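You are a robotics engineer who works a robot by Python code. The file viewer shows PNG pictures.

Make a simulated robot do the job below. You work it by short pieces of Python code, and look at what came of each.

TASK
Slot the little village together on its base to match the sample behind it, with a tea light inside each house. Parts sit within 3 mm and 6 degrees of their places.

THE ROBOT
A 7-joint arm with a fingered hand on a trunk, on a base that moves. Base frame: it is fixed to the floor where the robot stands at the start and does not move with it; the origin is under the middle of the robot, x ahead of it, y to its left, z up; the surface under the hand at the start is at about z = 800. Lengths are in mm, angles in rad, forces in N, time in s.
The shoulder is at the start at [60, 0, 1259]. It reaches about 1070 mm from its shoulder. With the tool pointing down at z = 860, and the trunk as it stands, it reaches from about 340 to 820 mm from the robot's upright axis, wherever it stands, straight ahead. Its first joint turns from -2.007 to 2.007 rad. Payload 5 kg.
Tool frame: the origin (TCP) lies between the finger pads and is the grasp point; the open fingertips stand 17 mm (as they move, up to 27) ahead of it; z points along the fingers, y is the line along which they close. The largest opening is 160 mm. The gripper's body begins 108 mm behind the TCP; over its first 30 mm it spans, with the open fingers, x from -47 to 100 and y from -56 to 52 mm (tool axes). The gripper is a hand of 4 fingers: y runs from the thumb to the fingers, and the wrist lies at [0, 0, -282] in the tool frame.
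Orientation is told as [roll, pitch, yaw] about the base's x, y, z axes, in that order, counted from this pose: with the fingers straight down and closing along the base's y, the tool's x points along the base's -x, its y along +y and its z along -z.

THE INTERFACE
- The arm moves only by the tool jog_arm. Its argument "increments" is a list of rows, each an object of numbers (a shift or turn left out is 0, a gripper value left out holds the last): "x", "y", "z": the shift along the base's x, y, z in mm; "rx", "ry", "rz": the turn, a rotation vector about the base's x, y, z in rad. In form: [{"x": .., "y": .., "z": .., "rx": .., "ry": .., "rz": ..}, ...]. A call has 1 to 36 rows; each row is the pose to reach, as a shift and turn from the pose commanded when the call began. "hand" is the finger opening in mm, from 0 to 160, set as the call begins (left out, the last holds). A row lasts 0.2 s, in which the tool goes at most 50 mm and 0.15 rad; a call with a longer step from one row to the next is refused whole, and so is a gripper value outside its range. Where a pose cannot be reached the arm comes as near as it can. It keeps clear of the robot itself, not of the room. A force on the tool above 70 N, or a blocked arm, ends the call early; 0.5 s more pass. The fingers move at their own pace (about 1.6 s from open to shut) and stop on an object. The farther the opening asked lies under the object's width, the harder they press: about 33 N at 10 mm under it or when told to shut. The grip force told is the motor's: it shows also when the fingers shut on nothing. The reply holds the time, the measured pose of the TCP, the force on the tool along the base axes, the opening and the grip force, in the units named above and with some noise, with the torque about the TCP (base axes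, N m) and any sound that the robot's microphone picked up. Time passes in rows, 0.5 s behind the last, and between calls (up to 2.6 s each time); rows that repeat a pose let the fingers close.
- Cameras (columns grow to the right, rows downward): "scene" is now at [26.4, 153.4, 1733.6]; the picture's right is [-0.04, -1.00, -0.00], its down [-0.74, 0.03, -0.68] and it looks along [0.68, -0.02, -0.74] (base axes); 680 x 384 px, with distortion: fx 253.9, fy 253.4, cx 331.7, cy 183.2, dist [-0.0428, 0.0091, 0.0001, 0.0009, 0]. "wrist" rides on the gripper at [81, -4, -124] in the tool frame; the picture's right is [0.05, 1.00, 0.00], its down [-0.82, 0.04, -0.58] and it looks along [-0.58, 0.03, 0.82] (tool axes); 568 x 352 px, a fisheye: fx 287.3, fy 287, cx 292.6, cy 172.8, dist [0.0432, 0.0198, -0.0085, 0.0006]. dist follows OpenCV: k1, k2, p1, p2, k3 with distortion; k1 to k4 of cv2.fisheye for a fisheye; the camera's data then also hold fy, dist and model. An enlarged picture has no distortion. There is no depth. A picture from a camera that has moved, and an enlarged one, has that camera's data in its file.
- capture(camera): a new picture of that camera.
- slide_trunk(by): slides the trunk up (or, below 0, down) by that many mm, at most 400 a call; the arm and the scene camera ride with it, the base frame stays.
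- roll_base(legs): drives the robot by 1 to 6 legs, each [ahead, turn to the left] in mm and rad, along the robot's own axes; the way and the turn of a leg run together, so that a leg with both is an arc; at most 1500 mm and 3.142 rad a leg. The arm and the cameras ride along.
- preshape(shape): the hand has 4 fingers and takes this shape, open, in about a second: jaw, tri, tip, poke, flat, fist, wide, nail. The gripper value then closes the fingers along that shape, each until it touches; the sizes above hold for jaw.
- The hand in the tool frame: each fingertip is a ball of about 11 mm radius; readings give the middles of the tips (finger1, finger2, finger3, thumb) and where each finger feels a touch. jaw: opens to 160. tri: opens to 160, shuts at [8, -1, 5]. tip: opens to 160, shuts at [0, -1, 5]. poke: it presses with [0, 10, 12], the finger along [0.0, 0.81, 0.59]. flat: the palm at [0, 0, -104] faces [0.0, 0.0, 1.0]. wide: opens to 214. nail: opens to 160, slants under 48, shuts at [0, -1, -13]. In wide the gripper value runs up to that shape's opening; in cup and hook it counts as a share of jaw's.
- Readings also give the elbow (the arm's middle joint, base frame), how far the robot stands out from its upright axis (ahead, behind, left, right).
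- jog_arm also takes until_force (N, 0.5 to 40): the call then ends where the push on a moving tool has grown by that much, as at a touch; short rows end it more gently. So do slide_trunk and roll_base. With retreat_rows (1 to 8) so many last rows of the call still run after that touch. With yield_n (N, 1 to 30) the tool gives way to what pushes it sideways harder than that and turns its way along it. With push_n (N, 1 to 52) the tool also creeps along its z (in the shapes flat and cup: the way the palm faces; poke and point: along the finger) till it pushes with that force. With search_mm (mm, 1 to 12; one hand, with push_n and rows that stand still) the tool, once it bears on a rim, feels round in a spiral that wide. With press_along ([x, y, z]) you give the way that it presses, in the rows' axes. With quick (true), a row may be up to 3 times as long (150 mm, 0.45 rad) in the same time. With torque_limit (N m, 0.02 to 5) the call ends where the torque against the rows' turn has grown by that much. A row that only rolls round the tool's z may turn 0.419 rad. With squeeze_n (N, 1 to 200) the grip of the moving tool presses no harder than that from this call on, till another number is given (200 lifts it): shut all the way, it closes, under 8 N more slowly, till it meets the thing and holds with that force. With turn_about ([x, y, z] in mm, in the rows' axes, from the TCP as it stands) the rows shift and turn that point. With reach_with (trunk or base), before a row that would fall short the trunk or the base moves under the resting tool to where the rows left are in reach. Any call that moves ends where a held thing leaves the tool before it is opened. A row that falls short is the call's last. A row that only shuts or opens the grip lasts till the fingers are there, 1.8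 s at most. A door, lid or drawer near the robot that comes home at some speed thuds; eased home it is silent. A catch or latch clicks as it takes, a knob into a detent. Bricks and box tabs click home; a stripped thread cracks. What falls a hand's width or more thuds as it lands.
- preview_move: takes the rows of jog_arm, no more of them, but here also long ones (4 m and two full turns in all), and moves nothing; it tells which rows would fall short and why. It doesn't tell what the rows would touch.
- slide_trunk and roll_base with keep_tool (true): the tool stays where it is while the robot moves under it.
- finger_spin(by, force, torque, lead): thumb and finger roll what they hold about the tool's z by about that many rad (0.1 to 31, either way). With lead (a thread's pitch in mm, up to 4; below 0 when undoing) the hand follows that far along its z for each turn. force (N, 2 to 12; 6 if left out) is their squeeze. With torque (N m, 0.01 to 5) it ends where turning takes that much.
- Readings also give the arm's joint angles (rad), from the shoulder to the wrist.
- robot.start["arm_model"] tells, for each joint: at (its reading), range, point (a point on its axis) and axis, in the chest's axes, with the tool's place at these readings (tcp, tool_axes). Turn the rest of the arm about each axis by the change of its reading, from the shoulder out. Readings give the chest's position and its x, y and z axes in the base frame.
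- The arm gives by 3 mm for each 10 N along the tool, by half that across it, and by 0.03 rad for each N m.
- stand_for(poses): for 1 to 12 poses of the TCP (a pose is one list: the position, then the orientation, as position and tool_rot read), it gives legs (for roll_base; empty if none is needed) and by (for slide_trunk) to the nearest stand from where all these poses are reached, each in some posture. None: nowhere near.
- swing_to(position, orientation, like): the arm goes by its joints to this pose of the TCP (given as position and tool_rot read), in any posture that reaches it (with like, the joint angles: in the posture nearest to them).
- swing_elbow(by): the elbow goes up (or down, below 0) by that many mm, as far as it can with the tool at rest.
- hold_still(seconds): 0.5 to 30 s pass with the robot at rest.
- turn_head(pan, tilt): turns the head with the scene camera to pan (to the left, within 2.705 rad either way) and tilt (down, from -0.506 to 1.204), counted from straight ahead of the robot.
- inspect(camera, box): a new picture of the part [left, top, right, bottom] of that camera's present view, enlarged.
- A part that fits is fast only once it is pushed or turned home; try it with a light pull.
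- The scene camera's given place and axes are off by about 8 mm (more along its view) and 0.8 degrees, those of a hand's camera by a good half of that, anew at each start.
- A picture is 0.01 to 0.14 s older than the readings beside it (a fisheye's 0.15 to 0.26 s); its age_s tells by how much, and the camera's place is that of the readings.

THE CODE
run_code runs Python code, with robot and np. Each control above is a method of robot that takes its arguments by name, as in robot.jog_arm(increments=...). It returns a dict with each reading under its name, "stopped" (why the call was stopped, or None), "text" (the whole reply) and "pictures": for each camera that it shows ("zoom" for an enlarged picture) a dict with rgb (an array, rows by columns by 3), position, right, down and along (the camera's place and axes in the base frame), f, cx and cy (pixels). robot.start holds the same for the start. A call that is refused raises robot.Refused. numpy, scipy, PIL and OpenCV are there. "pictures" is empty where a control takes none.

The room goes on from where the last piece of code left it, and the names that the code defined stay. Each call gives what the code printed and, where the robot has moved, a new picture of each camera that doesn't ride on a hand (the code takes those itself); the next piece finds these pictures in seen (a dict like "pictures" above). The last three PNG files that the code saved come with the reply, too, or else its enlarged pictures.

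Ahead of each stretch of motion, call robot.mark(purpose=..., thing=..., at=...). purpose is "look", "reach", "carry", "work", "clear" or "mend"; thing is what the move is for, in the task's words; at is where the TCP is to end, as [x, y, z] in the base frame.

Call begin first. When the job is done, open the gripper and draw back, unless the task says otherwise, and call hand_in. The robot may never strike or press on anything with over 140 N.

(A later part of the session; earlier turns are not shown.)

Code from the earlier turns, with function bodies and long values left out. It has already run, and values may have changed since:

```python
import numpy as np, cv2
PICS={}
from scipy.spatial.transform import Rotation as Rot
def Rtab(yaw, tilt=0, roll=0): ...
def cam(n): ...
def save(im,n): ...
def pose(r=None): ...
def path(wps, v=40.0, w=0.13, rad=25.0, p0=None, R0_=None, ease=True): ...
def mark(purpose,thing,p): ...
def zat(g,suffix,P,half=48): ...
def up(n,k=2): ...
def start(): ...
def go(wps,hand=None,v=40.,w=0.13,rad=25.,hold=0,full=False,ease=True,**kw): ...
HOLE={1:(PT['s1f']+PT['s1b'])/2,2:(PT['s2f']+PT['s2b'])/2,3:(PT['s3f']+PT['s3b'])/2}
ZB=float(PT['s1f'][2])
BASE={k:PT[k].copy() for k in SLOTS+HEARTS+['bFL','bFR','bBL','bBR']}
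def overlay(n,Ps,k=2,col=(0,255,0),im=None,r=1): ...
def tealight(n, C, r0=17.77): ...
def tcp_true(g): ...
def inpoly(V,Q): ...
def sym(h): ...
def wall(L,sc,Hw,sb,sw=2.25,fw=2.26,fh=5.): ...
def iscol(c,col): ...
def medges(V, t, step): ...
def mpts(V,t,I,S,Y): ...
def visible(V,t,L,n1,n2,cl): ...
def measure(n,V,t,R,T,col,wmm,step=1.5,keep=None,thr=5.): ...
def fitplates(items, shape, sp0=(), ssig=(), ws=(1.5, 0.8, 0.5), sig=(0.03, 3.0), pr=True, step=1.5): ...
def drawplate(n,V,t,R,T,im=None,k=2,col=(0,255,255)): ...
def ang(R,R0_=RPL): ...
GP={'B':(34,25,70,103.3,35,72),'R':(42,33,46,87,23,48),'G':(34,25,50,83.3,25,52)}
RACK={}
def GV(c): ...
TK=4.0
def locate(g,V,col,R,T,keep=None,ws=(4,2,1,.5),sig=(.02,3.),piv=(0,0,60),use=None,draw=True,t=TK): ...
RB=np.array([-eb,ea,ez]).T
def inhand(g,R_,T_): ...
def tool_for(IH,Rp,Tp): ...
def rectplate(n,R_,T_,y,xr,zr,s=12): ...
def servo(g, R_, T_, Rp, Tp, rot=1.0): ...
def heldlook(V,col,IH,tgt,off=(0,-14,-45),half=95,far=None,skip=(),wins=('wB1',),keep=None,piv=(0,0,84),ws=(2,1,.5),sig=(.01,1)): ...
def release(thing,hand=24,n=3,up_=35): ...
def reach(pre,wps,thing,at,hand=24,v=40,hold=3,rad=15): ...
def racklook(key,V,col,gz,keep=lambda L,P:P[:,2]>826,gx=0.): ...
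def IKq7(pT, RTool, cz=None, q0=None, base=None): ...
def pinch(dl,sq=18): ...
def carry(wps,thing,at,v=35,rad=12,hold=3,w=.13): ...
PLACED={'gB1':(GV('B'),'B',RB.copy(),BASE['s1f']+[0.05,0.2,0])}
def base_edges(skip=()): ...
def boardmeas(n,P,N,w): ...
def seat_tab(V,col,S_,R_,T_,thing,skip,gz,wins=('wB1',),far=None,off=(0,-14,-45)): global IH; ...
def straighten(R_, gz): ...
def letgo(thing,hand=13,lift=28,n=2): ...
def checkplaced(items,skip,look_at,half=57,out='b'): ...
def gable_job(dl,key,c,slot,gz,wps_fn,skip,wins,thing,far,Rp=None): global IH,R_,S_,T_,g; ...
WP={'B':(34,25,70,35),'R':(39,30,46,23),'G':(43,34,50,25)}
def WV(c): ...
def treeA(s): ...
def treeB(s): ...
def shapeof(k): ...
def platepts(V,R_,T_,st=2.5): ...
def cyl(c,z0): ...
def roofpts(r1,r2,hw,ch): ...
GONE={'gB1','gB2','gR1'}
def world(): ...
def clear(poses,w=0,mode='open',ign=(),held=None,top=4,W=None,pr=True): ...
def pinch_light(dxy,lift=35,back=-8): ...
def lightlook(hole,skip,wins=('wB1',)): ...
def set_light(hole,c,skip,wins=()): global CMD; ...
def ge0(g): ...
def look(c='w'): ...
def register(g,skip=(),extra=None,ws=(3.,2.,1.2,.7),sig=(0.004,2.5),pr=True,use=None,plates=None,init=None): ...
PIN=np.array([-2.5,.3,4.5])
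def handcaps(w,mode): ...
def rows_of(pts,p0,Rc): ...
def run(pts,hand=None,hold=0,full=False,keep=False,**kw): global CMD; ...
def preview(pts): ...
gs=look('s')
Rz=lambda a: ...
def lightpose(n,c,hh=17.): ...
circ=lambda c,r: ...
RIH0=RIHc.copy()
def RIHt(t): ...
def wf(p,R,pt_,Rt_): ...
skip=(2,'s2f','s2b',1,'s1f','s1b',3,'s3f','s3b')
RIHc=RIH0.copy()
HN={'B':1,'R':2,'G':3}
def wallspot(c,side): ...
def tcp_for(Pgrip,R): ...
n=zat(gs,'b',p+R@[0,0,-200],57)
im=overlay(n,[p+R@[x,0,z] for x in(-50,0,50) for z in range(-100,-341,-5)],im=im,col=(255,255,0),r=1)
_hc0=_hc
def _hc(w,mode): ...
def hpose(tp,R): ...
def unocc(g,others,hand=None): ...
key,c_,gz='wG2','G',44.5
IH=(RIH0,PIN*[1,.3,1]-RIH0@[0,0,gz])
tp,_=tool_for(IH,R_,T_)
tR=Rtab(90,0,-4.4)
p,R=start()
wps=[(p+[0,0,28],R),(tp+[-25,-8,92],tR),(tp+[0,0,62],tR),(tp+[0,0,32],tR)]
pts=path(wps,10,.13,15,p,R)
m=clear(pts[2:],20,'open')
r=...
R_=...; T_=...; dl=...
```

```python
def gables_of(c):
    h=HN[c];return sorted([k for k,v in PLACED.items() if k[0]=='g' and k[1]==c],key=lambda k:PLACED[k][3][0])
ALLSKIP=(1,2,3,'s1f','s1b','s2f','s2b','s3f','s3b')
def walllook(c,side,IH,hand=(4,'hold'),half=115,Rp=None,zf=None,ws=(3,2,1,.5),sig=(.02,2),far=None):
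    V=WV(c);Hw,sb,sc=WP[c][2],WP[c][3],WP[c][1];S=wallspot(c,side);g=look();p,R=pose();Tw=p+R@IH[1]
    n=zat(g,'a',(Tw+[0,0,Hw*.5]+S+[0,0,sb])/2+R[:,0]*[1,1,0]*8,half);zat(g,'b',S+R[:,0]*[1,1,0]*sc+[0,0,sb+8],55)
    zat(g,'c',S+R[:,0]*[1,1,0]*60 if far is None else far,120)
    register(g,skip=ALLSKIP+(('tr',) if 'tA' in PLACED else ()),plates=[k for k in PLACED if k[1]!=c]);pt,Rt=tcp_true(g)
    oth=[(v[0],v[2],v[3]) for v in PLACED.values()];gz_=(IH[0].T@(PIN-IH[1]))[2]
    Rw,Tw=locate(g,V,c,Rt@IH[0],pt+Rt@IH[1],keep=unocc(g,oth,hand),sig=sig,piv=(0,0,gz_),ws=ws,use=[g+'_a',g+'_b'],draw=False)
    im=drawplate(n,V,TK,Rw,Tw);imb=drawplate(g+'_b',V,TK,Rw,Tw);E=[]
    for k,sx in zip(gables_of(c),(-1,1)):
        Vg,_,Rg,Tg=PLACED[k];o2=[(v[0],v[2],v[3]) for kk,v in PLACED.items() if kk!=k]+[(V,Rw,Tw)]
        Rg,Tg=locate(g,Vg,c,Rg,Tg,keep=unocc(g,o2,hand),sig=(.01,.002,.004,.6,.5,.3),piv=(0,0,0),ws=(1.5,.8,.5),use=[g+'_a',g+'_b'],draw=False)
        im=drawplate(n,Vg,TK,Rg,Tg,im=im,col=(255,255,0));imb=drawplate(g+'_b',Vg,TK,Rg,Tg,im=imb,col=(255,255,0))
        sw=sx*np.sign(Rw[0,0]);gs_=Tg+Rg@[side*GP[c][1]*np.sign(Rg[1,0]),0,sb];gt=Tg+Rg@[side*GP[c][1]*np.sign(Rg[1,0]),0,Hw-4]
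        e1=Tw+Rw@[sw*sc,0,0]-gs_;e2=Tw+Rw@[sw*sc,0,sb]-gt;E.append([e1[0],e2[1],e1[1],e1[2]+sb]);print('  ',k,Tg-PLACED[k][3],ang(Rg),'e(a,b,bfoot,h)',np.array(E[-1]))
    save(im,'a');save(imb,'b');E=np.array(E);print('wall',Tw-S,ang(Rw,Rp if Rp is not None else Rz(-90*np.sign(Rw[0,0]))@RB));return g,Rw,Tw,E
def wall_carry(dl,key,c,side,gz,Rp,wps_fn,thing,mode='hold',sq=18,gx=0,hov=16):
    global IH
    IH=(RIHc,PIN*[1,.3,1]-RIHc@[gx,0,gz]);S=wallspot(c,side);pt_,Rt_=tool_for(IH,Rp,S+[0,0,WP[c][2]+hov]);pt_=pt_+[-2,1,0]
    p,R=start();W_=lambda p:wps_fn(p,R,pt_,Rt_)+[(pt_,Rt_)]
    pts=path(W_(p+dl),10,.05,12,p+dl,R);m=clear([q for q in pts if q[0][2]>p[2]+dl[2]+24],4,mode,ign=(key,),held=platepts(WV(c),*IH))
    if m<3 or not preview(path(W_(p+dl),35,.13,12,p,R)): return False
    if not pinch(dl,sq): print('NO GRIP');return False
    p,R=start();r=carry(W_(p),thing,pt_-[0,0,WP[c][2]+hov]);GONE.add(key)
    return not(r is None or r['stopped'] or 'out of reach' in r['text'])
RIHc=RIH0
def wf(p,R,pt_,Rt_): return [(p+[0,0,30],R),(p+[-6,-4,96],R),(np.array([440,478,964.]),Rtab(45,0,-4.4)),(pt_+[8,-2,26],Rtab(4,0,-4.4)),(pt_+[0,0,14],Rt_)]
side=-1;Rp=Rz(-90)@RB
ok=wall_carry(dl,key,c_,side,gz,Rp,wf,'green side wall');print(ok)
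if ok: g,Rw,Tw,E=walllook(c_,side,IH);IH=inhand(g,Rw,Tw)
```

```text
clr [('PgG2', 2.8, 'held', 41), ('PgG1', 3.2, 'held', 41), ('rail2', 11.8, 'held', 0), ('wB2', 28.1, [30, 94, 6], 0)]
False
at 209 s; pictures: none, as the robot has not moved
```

```python
def wall_carry(dl,key,c,side,gz,Rp,wps_fn,thing,mode='hold',sq=18,gx=0,hov=18):
    global IH
    IH=(RIHc,PIN*[1,.3,1]-RIHc@[gx,0,gz]);S=wallspot(c,side);pt_,Rt_=tool_for(IH,Rp,S+[0,0,WP[c][2]+hov]);pt_=pt_+[-2,1+side*1.2,0]
    p,R=start();W_=lambda p:wps_fn(p,R,pt_,Rt_)+[(pt_,Rt_)]
    pts=path(W_(p+dl),10,.05,12,p+dl,R);m=clear([q for q in pts if q[0][2]>p[2]+dl[2]+24],4,mode,ign=(key,),held=platepts(WV(c),*IH))
    if m<3 or not preview(path(W_(p+dl),35,.13,12,p,R)): return False
    if not pinch(dl,sq): print('NO GRIP');return False
    p,R=start();r=carry(W_(p),thing,pt_-[0,0,WP[c][2]+hov]);GONE.add(key)
    return not(r is None or r['stopped'] or 'out of reach' in r['text'])
ok=wall_carry(dl,key,c_,side,gz,Rp,wf,'green side wall');print(ok)
if ok: g,Rw,Tw,E=walllook(c_,side,IH);IH=inhand(g,Rw,Tw)
```

```text
clr [('PgG2', 4.9, 'held', 41), ('PgG1', 5.1, 'held', 41), ('rail2', 11.8, 'held', 0), ('wB2', 28.1, [30, 94, 6], 0)]
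t 211.1 p [528.51 534.54 851.9 ] yaw 89.8 zax [-4.52 -0.1 ] F [ 0.5  -0.21  0.  ] w 18.2 gf 0.1 stop None
   ["joints allow a turn about the tool's z of: [6.283, -0.349]"]
t 212.8 p [528.37 534.54 851.7 ] yaw 89.8 zax [-4.52 -0.1 ] F [-0.63 -0.5  -0.3 ] w 0.1 gf 18.3 stop None
   ['mean force: [-0.21, -0.13, 0.17]', 'touch: [-, [-0.1, 0.0, 6.1], -, [0.0, -3.3, 4.7]]', "joints allow a turn about the tool's z of: [6.283, -0.349]"]
['touch: [-, [-0.1, 0.0, 6.1], -, [0.0, -3.3, 4.7]]']
t 217.0 p [335.66 447.29 937.  ] yaw 0.1 zax [0.39 4.41] F [ 0.22 -0.63 -0.1 ] w 0.1 gf 17.6 stop None
   ['mean force: [-0.07, 0.11, -0.56]', 'touch: [-, [0.1, 0.9, 5.9], -, [0.0, -3.3, 5.1]]', "joints allow a turn about the tool's z of: [6.109, -2.269]"]
   tips [[29.9, 93.9, 5.5], [-0.1, 7.9, 6.4], [-30.0, 95.0, 5.2], [0.2, -12.9, 4.4]] q [1.023, 0.757, 0.918, 2.347, -1.279, 0.654, -0.803] elbow [ 171.64  240.58 1525.7 ] chestz 1261.4
True
w78 n 390 inl 373 pl 0 hearts 3 rot [0.1  0.03 0.05] tr [0.91 2.37 1.74] sd [0.13 0.11 0.08] [0.57 0.54 0.31]
n 359 inl 326 shape [] sd (array([0.02, 0.07, 0.02]), array([0.06, 0.02, 0.16]))
n 357 inl 322 shape [] sd (array([0.04, 0.04, 0.03]), array([0.02, 0.04, 0.11]))
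   gG2 [-0.01  0.01 -0.25] [-0.06  0.18 -0.16] e(a,b,bfoot,h) [-3.73  0.06 -0.63 68.25]
n 44 inl 43 shape [] sd (array([0.26, 0.11, 0.2 ]), array([0.1 , 0.22, 0.25]))
   gG1 [ 0.23 -0.02 -0.15] [-0.01  0.03 -0.12] e(a,b,bfoot,h) [-3.83  0.36 -0.34 68.96]
wall [-3.49 -0.91 68.43] [   1.03   -2.54 -179.84]
at 217 s; pictures: scene, a.png, b.png
```

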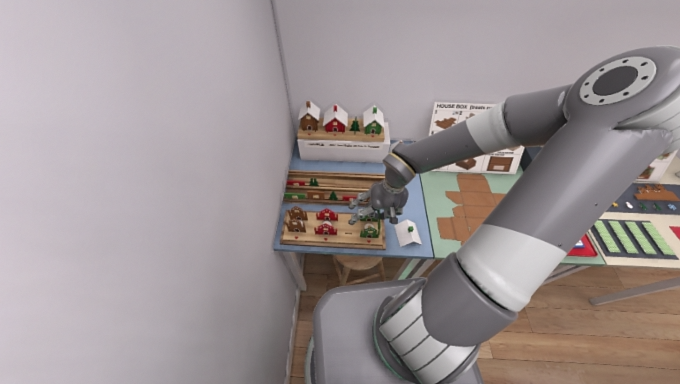

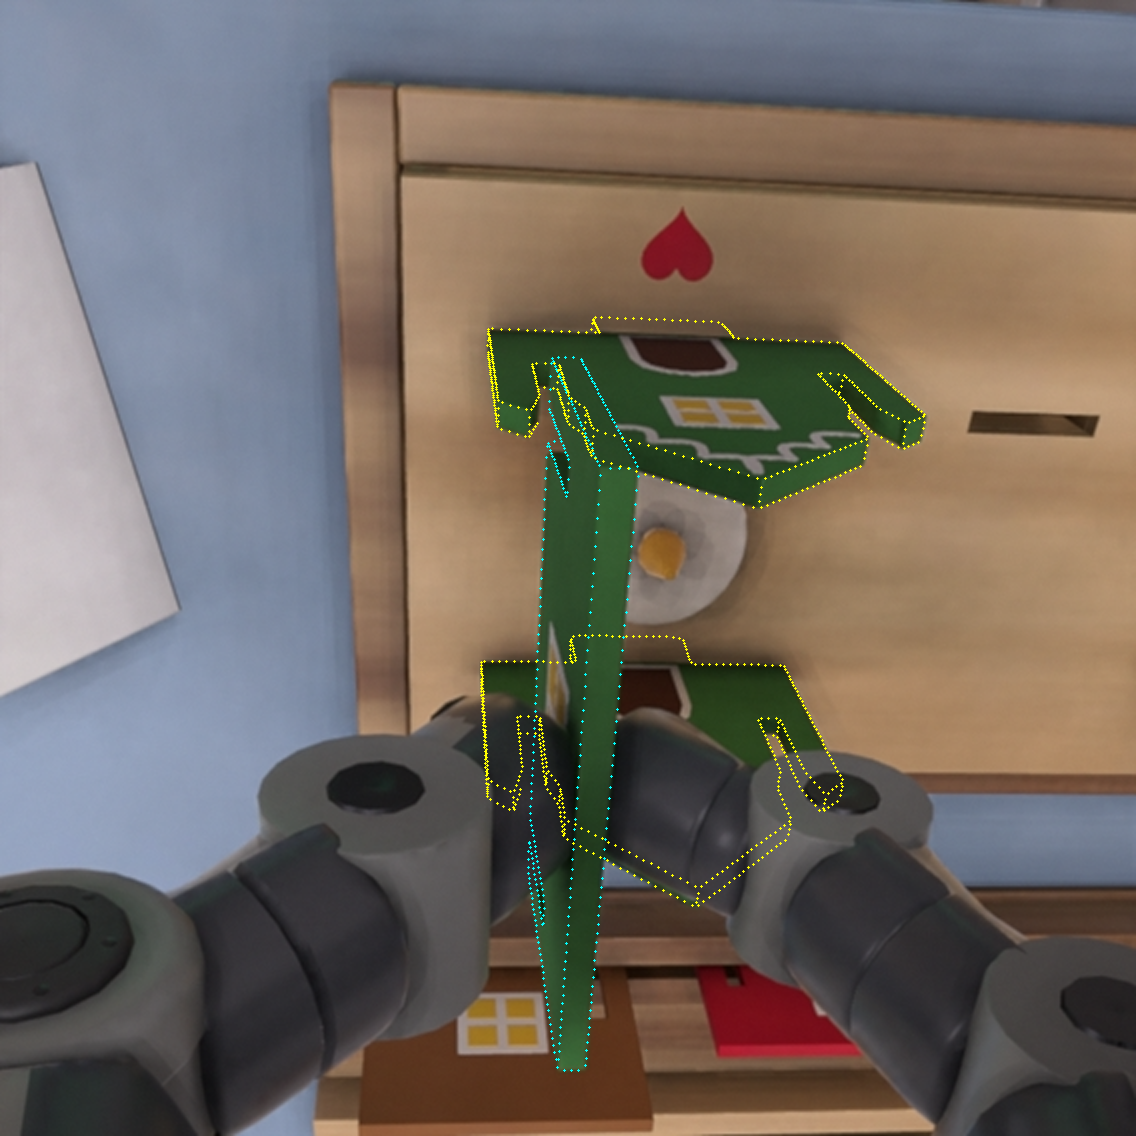

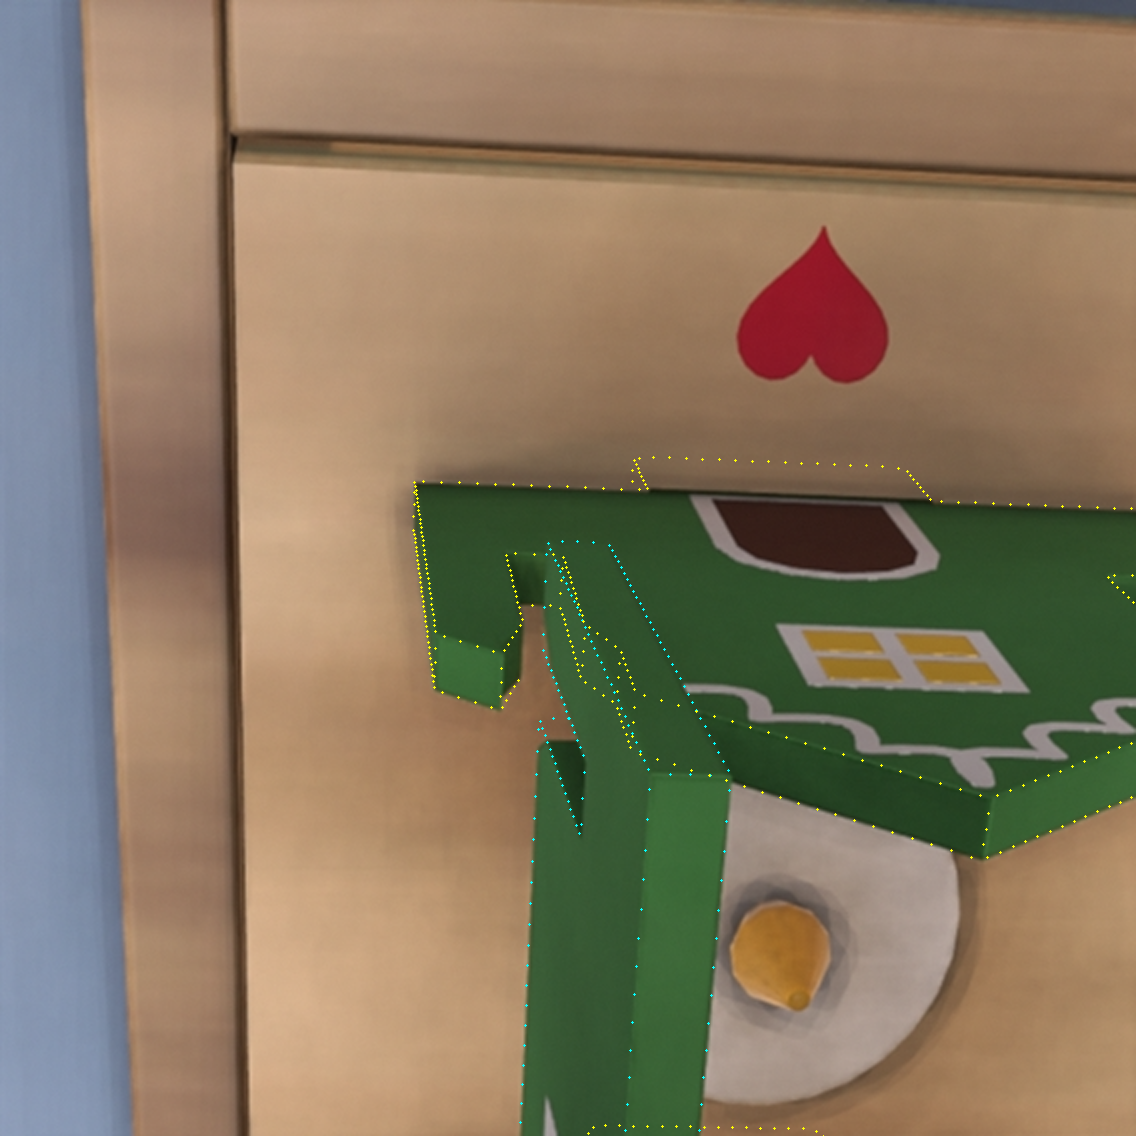

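```python
print(ang(Rw,Rp))
gs=look('s');ns=zat(gs,'a',Tw+[0,0,10],30);zat(gs,'b',HOLE[2],57);register(gs,skip=ALLSKIP,plates=[],pr=True)
oth=[(v[0],v[2],v[3]) for v in PLACED.values()]
sp,q=fitplates([dict(pics=[g+'_a',g+'_b'],R=Rw,T=Tw,col='G',keep=unocc(g,oth,(4,'hold')),piv=np.array([0,0,44.]))],lambda s:(wall(43-.03,34,50,25,2.3,s[0],s[1]),4.),sp0=(4.3,5),ssig=(1,3),ws=(1.5,.8,.5),sig=(.02,2),step=.7)
print(q[0][1]-Tw,ang(q[0][0],Rp))
V_=wall(43-.03,34,50,25,2.3,*sp)
save(drawplate(g+'_b',V_,4.,*q[0]),'b');save(drawplate(ns,V_,4.,*q[0]),'a')
```

```text
[-1.62 -0.66  0.14]
s179 n 372 inl 371 pl 0 hearts 3 rot [-0.01 -0.07  0.06] tr [-0.11 -0.04 -0.79] sd [0.09 0.08 0.03] [1.34 1.54 0.36]
n 760 inl 694 shape [4.3  5.12] sd [0.07 0.15]
[-0.02 -0.01  0.06] [-1.62 -0.62  0.14]
at 217 s; pictures: b.png, a.png
```

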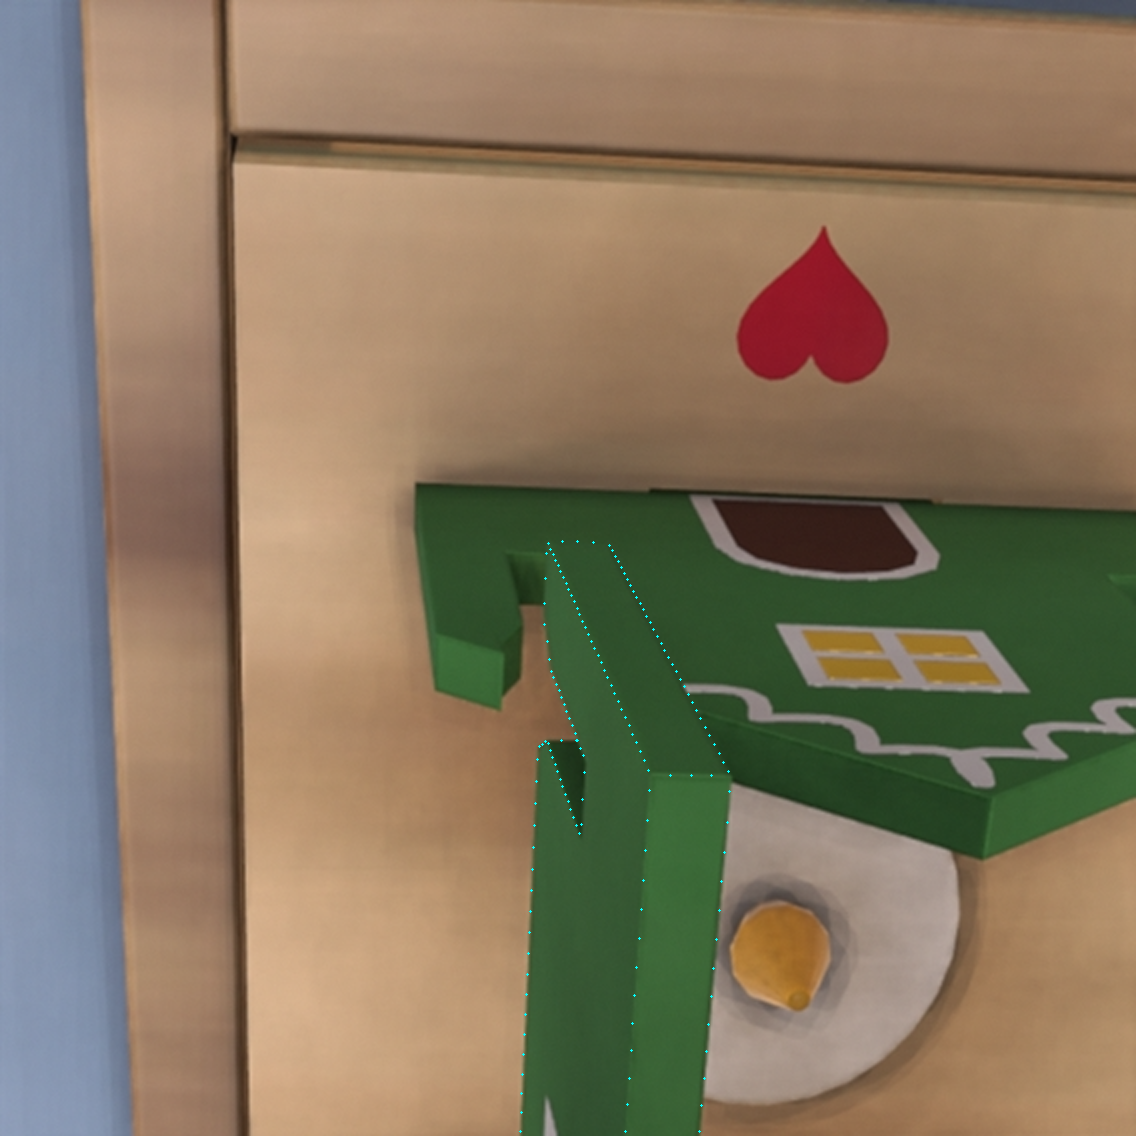

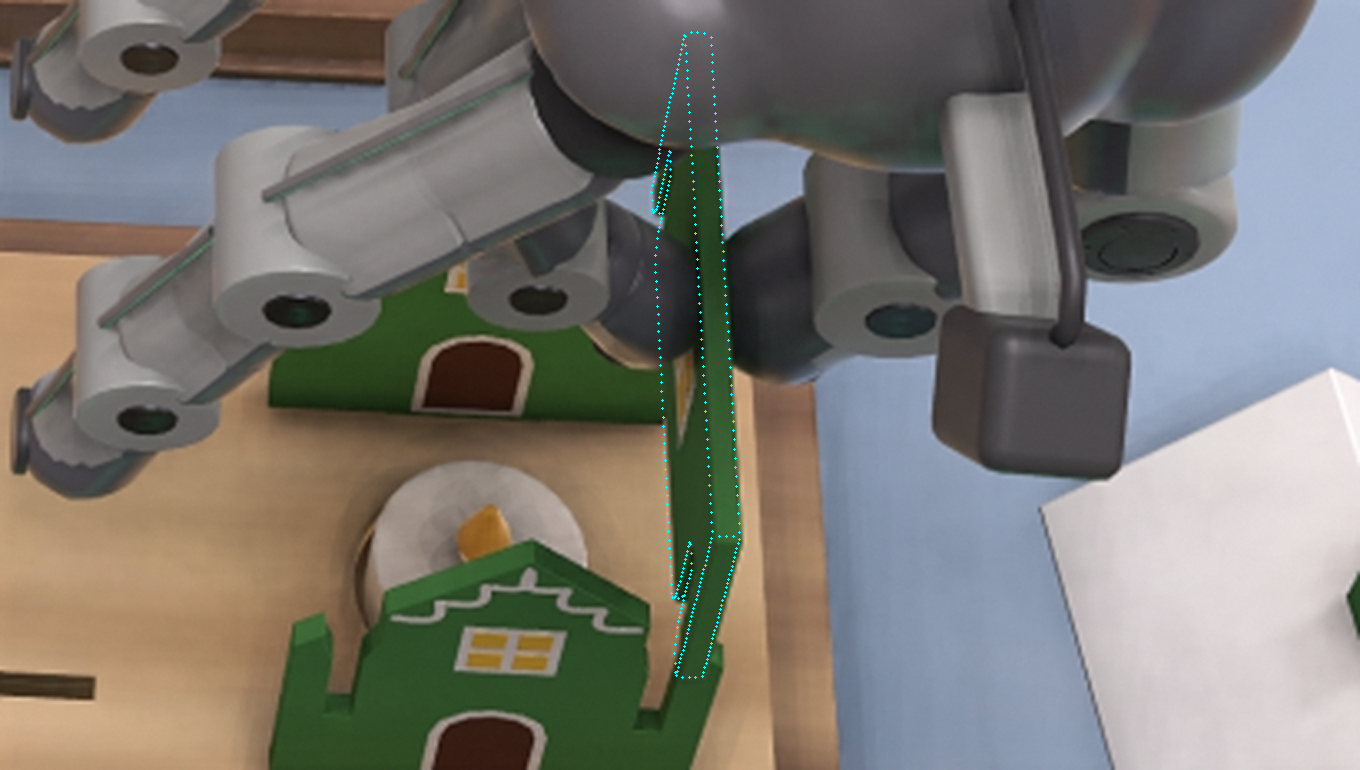

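```python
def WV(c): L_,sc,Hw,sb=WP[c];return wall(L_-.03,sc,Hw,sb,2.3,4.3,5.1)
def wall_to(c,side,Rw,Tw,E,Rp,h,rot=True,v=8):
    # move so that the wall is plumb over its slots with its foot h above the base
    p,R=start();pm,_=pose();dR=Rp@Rw.T if rot else np.eye(3)
    if np.degrees(Rot.from_matrix(dR).magnitude())<.55: dR=np.eye(3)
    e=E.mean(0);sb=WP[c][3]
    piv=Tw+Rw@[0,0,sb*.5];err=np.array([e[0]+.5*sb*Rw[0,2],(e[1]+e[2])/2,e[3]-h])
    q=piv+dR@(p-piv)-err;Rn=dR@R
    mid=q*[1,1,0]+[0,0,p[2]-min(8,max(0,(p[2]-q[2]))*.5)]
    return go([(mid,Rn),(q,Rn)],v=v,rad=3,ease=False,hold=3,keep=True)
wall_to(c_,side,Rw,Tw,E,Rp,WP[c_][3]+7)
g,Rw,Tw,E=walllook(c_,side,IH,Rp=Rp,ws=(2,1,.5),sig=(.01,1));IH=inhand(g,Rw,Tw)
```

```text
t 218.6 p [339.54 448.95 898.9 ] yaw -0.0 zax [-0.23  5.66] F [0.49 0.36 0.6 ] w 0.1 gf 18.0 stop None
   ['mean force: [0.14, -0.04, -0.29]', 'touch: [-, [0.0, 1.1, 5.6], -, [0.9, -2.9, 5.0]]', "joints allow a turn about the tool's z of: [6.109, -2.269]"]
w80 n 318 inl 299 pl 0 hearts 3 rot [ 0.04 -0.01  0.01] tr [-1.56  1.07  1.64] sd [0.13 0.12 0.09] [0.54 0.45 0.26]
n 308 inl 271 shape [] sd (array([0.02, 0.05, 0.02]), array([0.05, 0.02, 0.13]))
n 359 inl 328 shape [] sd (array([0.04, 0.04, 0.03]), array([0.02, 0.04, 0.08]))
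   gG2 [-0.21  0.09 -0.02] [-0.13 -0.15 -0.35] e(a,b,bfoot,h) [-1.84  0.07 -0.1  32.19]
n 52 inl 49 shape [] sd (array([0.2 , 0.1 , 0.17]), array([0.14, 0.26, 0.25]))
   gG1 [0.05 0.23 0.13] [-0.09 -0.15 -0.15] e(a,b,bfoot,h) [-2.09  0.24  0.05 32.23]
wall [-2.03 -0.26 32.32] [-0.51 -0.14  0.18]
at 219 s; pictures: scene, a.png, b.png
```

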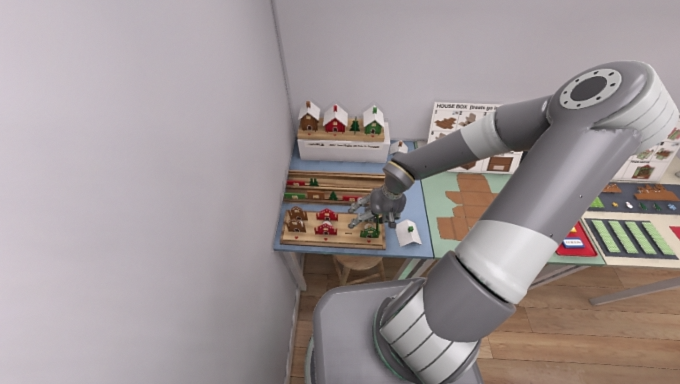

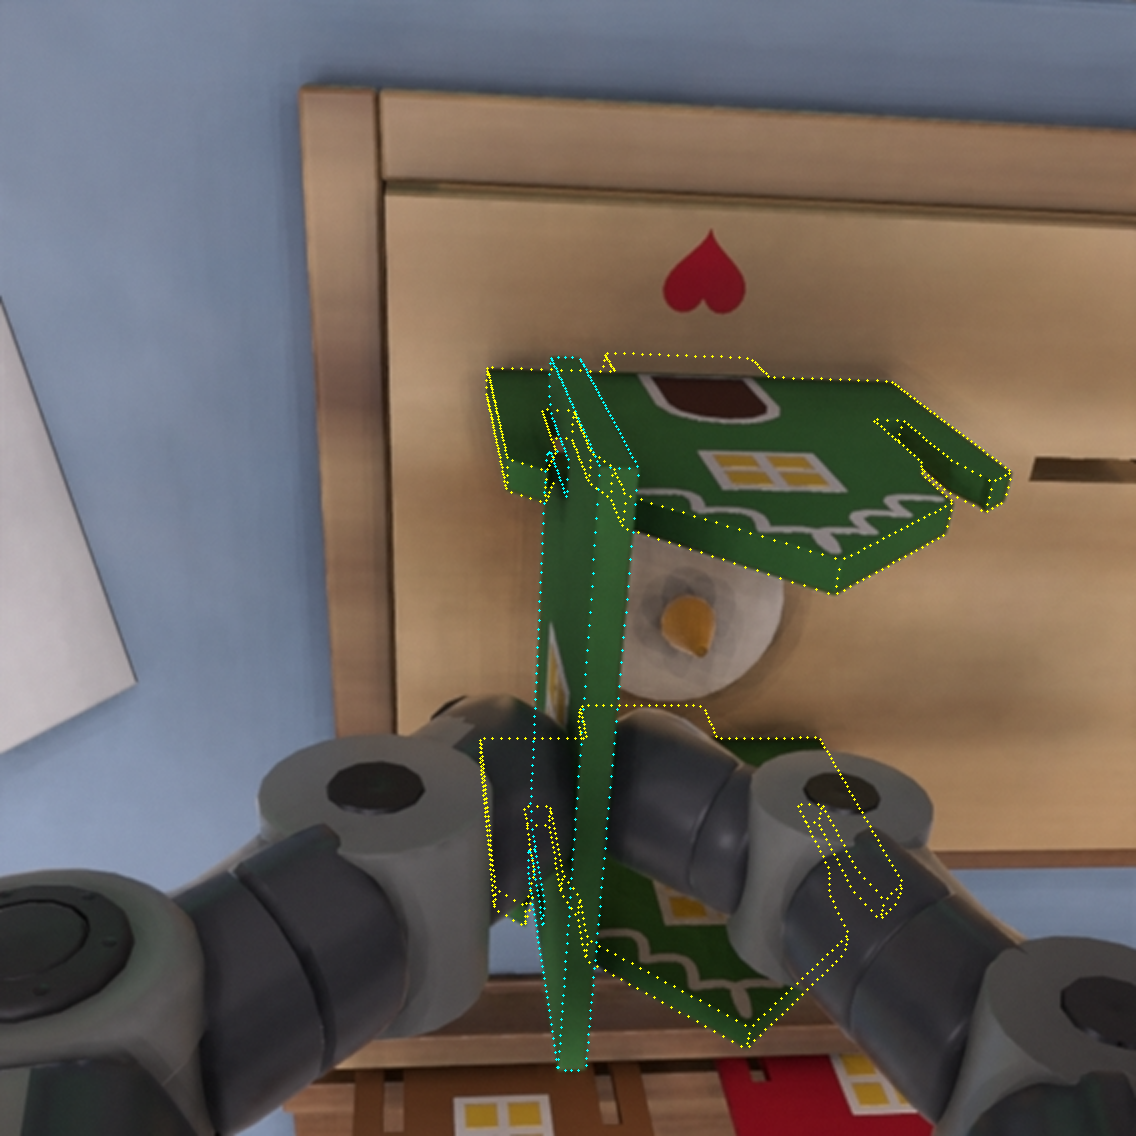

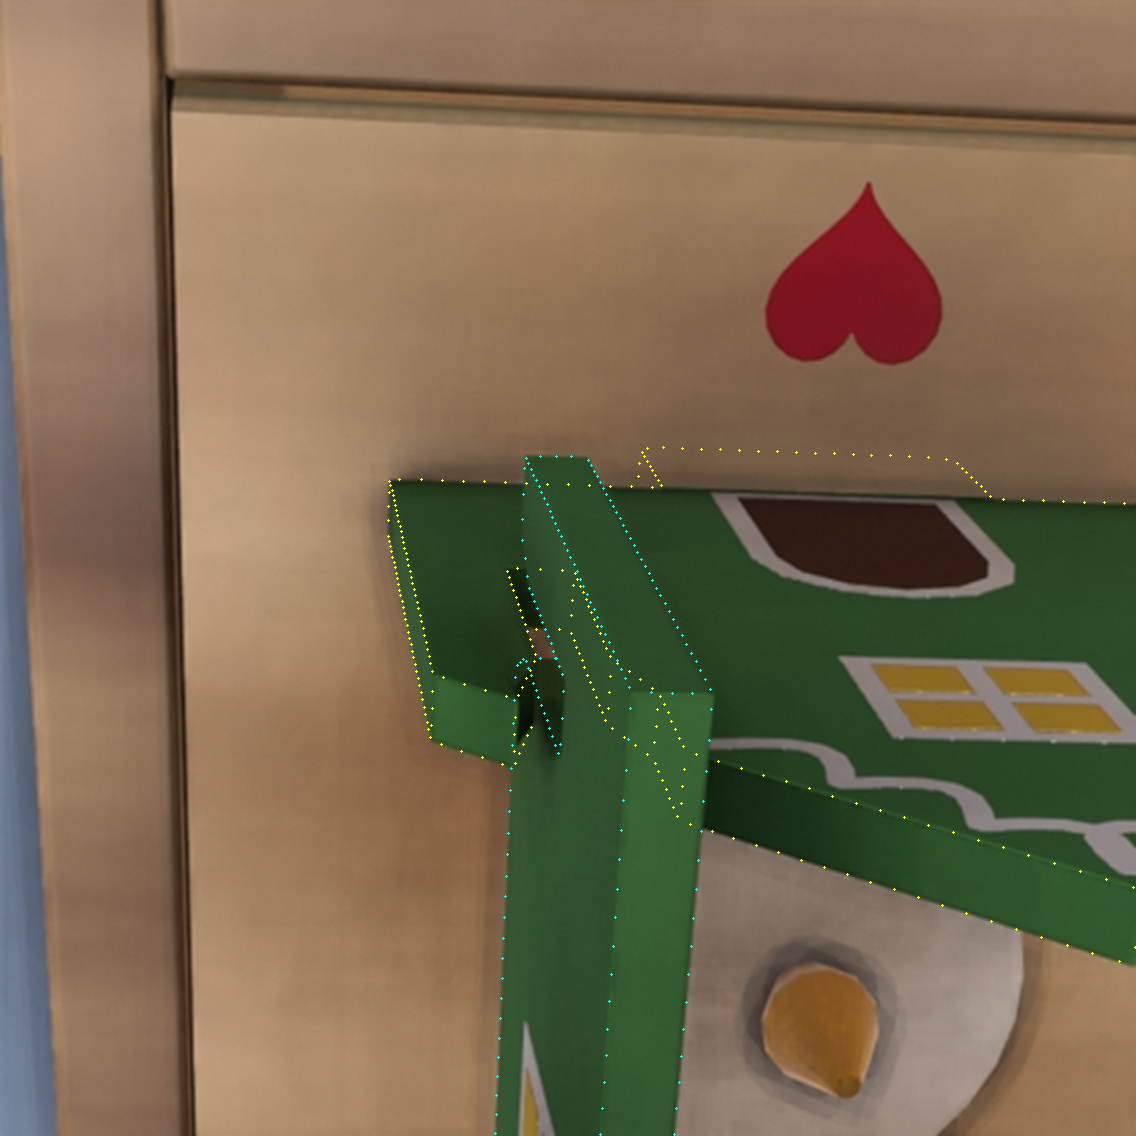

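```python
def wall_down(c,side,E,h,thing,gain=.85,uf=5):
    p,R=start();e=E.mean(0);q=p-np.array([e[0]*gain,(e[1]+e[2])/2*gain,0]);D=e[3]-h;sb=WP[c][3]
    zs=[z for z in e[3]-np.array([sb+3.5,sb+1,sb-1,sb-3,sb-5.5]+list(np.arange(sb-9,h,-4.))) if .5<z<D-.8]+[D]
    mark('work',thing+' into its slots',q-[0,0,D])
    return run([(q,R)]+[(q-[0,0,z],R) for z in zs],until_force=uf,keep=True,hold=1)
r=wall_down(c_,side,E,-1.5,'green side wall')
g,Rw,Tw,E=walllook(c_,side,IH,Rp=Rp,ws=(2,1,.5),sig=(.015,1));print(inhand(g,Rw,Tw)[1]-IH[1])
```

```text
t 221.7 p [342.3  448.06 866.2 ] yaw 0.0 zax [-0.06  5.72] F [-0.36  0.77  1.1 ] w 0.1 gf 18.8 stop stopped in row 13: the force on the tool changed by as much as was asked; the commanded pose now lies on the row's line, as far along as the tool got
   ['touch: [-, [-0.2, 1.1, 6.4], -, [0.4, -2.5, 4.5]]', "joints allow a turn about the tool's z of: [6.109, -2.269]", "stopped in row 13: the force on the tool changed by as much as was asked; the commanded pose now lies on the row's line, as far along as the tool got"]
w81 n 214 inl 205 pl 0 hearts 2 rot [-0.05 -0.04  0.07] tr [-0.09  0.95  0.54] sd [0.13 0.13 0.1 ] [0.49 0.39 0.25]
n 224 inl 180 shape [] sd (array([0.03, 0.07, 0.03]), array([0.05, 0.03, 0.14]))
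n 402 inl 360 shape [] sd (array([0.05, 0.03, 0.03]), array([0.02, 0.04, 0.06]))
   gG2 [-0.07  0.32  0.26] [-0.06  0.03 -0.12] e(a,b,bfoot,h) [ 0.23 -0.05 -0.42  0.14]
n 85 inl 77 shape [] sd (array([0.23, 0.09, 0.18]), array([0.08, 0.32, 0.14]))
   gG1 [0.24 0.73 0.04] [ 0.02 -0.    0.04] e(a,b,bfoot,h) [-0.04 -0.12 -0.53  0.25]
wall [ 0.36 -0.38  0.36] [-0.92  0.13  0.17]
[ 0.1  -0.21 -0.18]
at 222 s; pictures: scene, a.png, b.png
```

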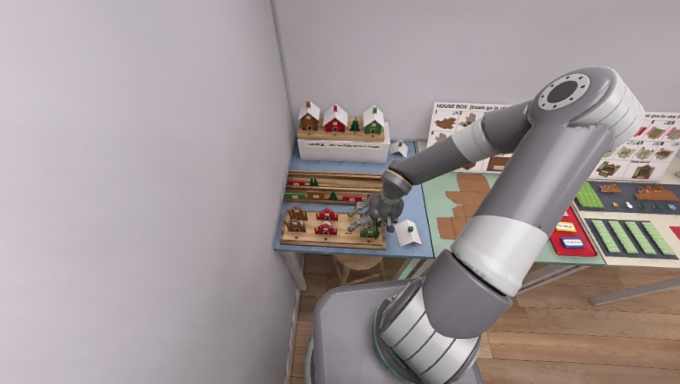

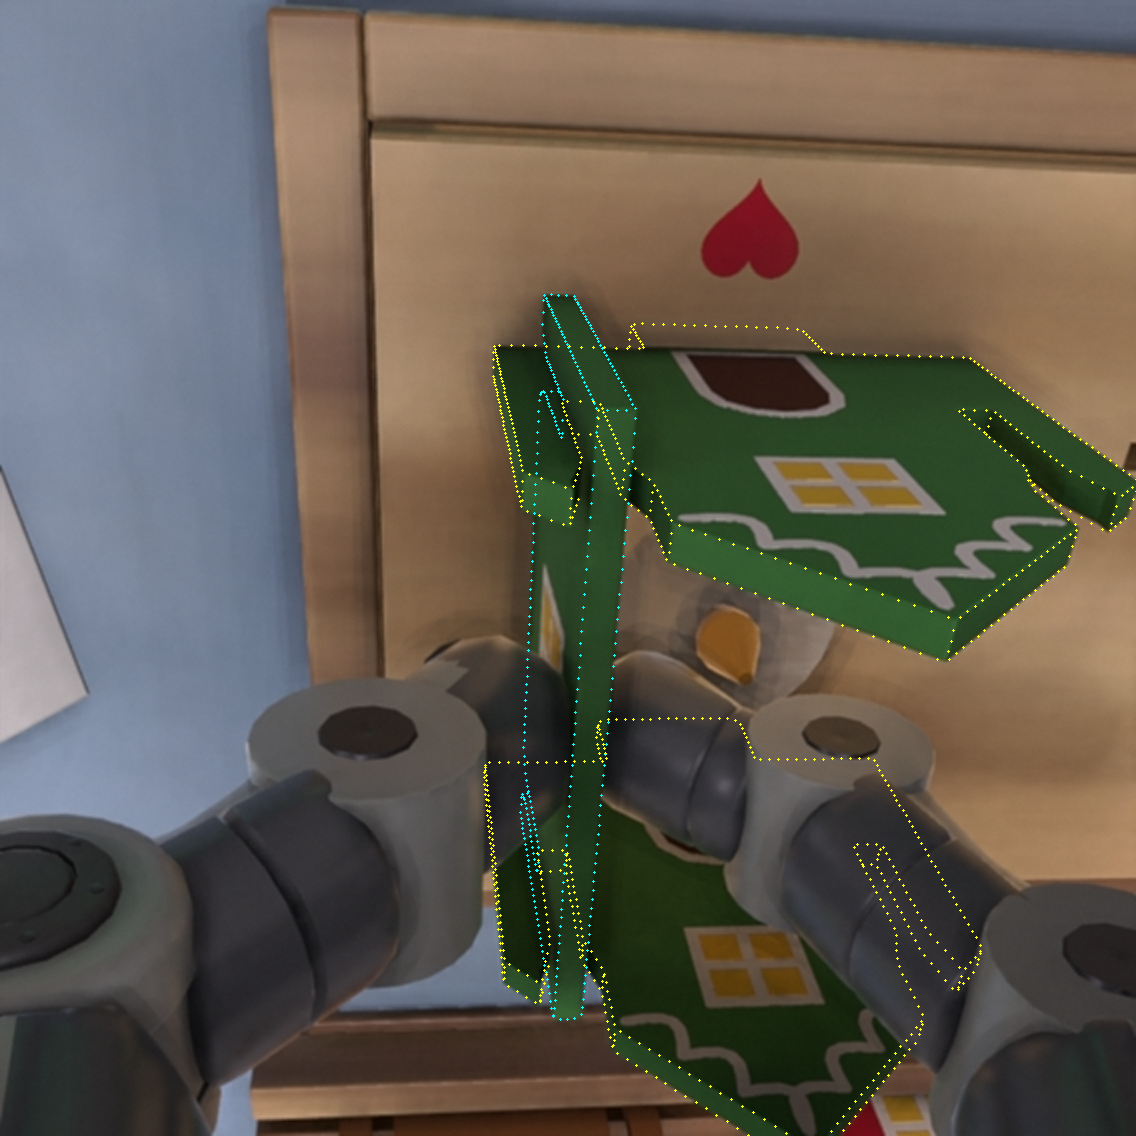

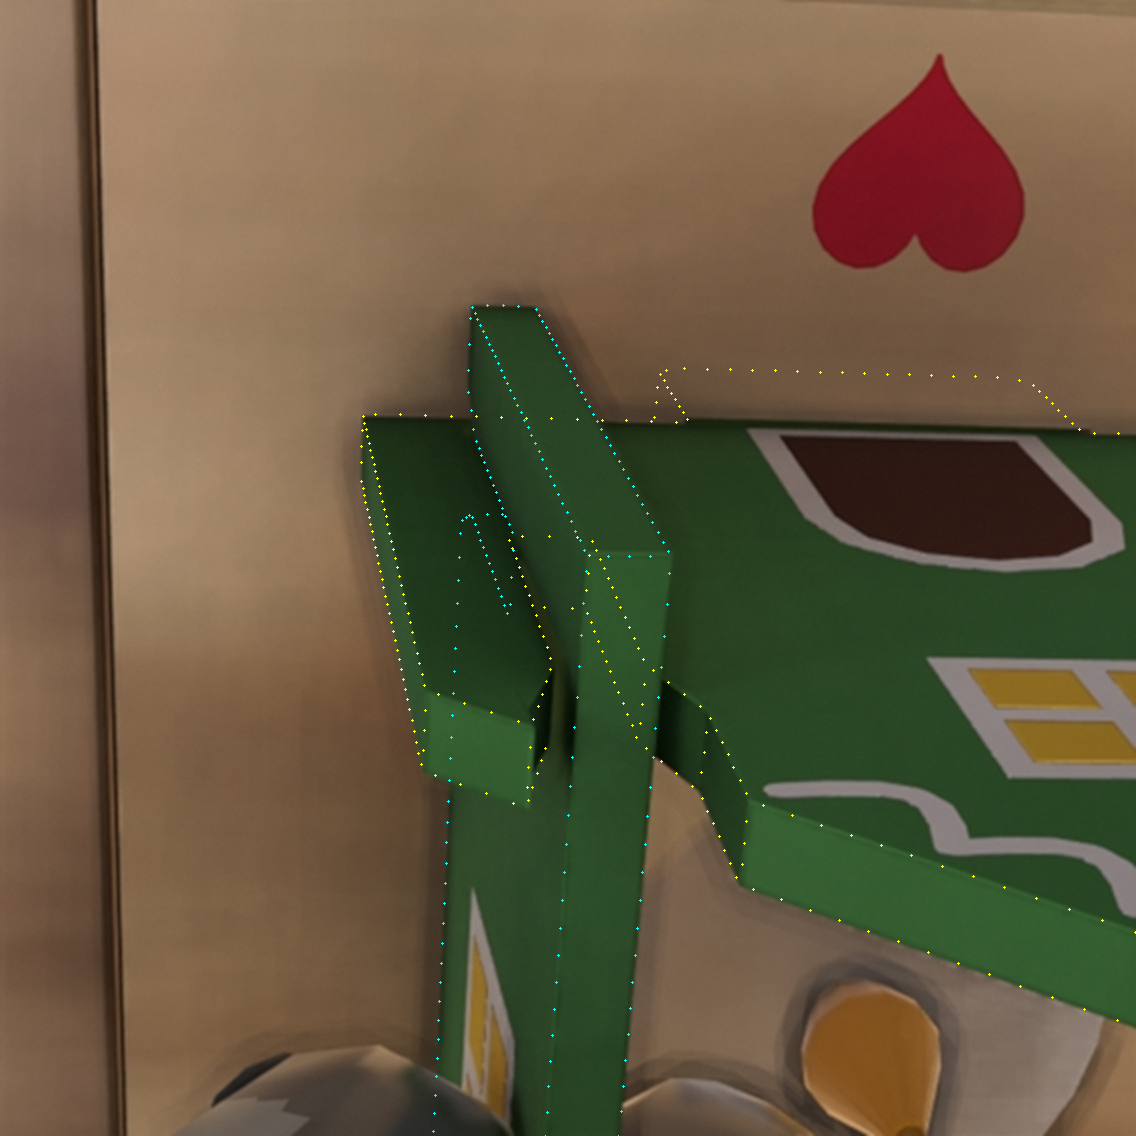

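```python
PLACED[key]=(WV(c_),c_,Rp,wallspot(c_,side))
p,R=letgo('green side wall',hand=10)
run([(p+[0,0,z],R) for z in(3,12,30)],hand=10,keep=True)
key,c_,gz,TL_='wR1','R',40.5,10
RIHw=Rtab(90,0,-4.4).T@Rtab(90,0,-5.2)@RIH0 if False else RIH0
RIHc=RIHt(TL_)
R_,T_=RACK[key];IH=(RIHc,PIN*[1,.3,1]-RIHc@[0,0,gz]);tp,_=tool_for(IH,R_,T_);tR=Rtab(90,TL_,-4.4)
p,R=start()
wps=[(p+[0,0,48],R),(np.array([490,640,955.]),Rtab(68,8,-4.4)),(tp+[0,-12,85],tR),(tp+[0,-2,58],tR),(tp+[0,0,30],tR)]
pts=path(wps,10,.05,15,p,R);m=clear([hpose(*q) for q in pts[3:]],20,'open');clear([hpose(tp+[0,0,z],tR) for z in(10,0)],4,'hold',ign=(key,))
r=None
if m>5: r=reach(None,wps,'red side wall',tp,hand=20)
if r is not None and not r['stopped']:
    g,R_,T_,dl=racklook(key,WV(c_),c_,gz,keep=lambda L,P:P[:,2]>821)
    checkplaced([('wG2',WV('G'),'G',Rp,wallspot('G',-1))],ALLSKIP,HOLE[3]+[0,0,30],40)
```

```text
t 223.4 p [342.45 447.92 865.9 ] yaw 0.1 zax [-0.06  5.72] F [-0.07 -0.5   0.  ] w 9.4 gf 0.0 stop None
   ['mean force: [0.08, 0.12, 0.55]', "joints allow a turn about the tool's z of: [6.109, -2.269]"]
t 224.4 p [340.82 448.26 897.3 ] yaw 0.1 zax [-0.06  5.55] F [-0.07 -0.07  0.6 ] w 9.4 gf 0.1 stop None
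   ["joints allow a turn about the tool's z of: [6.109, -2.269]"]
  clr [('wall', 8.8, [-58, 0, -133], 47), ('wR1', 17.6, [0, -22, 4], 47), ('PgG1', 19.5, [0, 20, 6], 0), ('PgG2', 26.8, [0, 20, 6], 0)]
  clr [('wall', 8.8, [-58, 0, -133], 0), ('rail2', 10.9, [0, -13, 4], 1), ('wG1', 11.6, [30, 90, -12], 1), ('wB1', 14.3, [30, 83, -34], 1)]
t 228.3 p [530.81 774.14 876.7 ] yaw 90.7 zax [-4.52  9.84] F [ 0.71 -0.28  0.1 ] w 20.1 gf 0.1 stop None
   ['mean force: [-0.08, 0.31, -0.16]', "joints allow a turn about the tool's z of: [6.283, -0.524]"]
   tips [[29.4, 124.7, -14.5], [0.3, 20.9, 5.6], [-29.7, 122.7, -13.2], [-0.2, -23.0, 4.4]] q [0.258, 1.365, 1.0, 1.312, -1.321, 1.159, -2.496] elbow [ 346.96  433.11 1320.4 ] chestz 1263.8
n 164 inl 141 shape [] sd (array([0.1 , 0.24, 0.04]), array([0.31, 0.07, 0.51]))
w82 rack shift [ 0.53  2.99 -3.15] [ 0.52 -0.33 -0.53] move [  0.56   3.17 -30.95]
n 201 inl 188 shape [] sd (array([0.07, 0.17, 0.04]), array([0.19, 0.07, 0.28]))
wG2 [ 0.24 -0.3   0.2 ] [-0.21 -0.07  0.25]
at 228 s; pictures: scene, a.png, b.png
```

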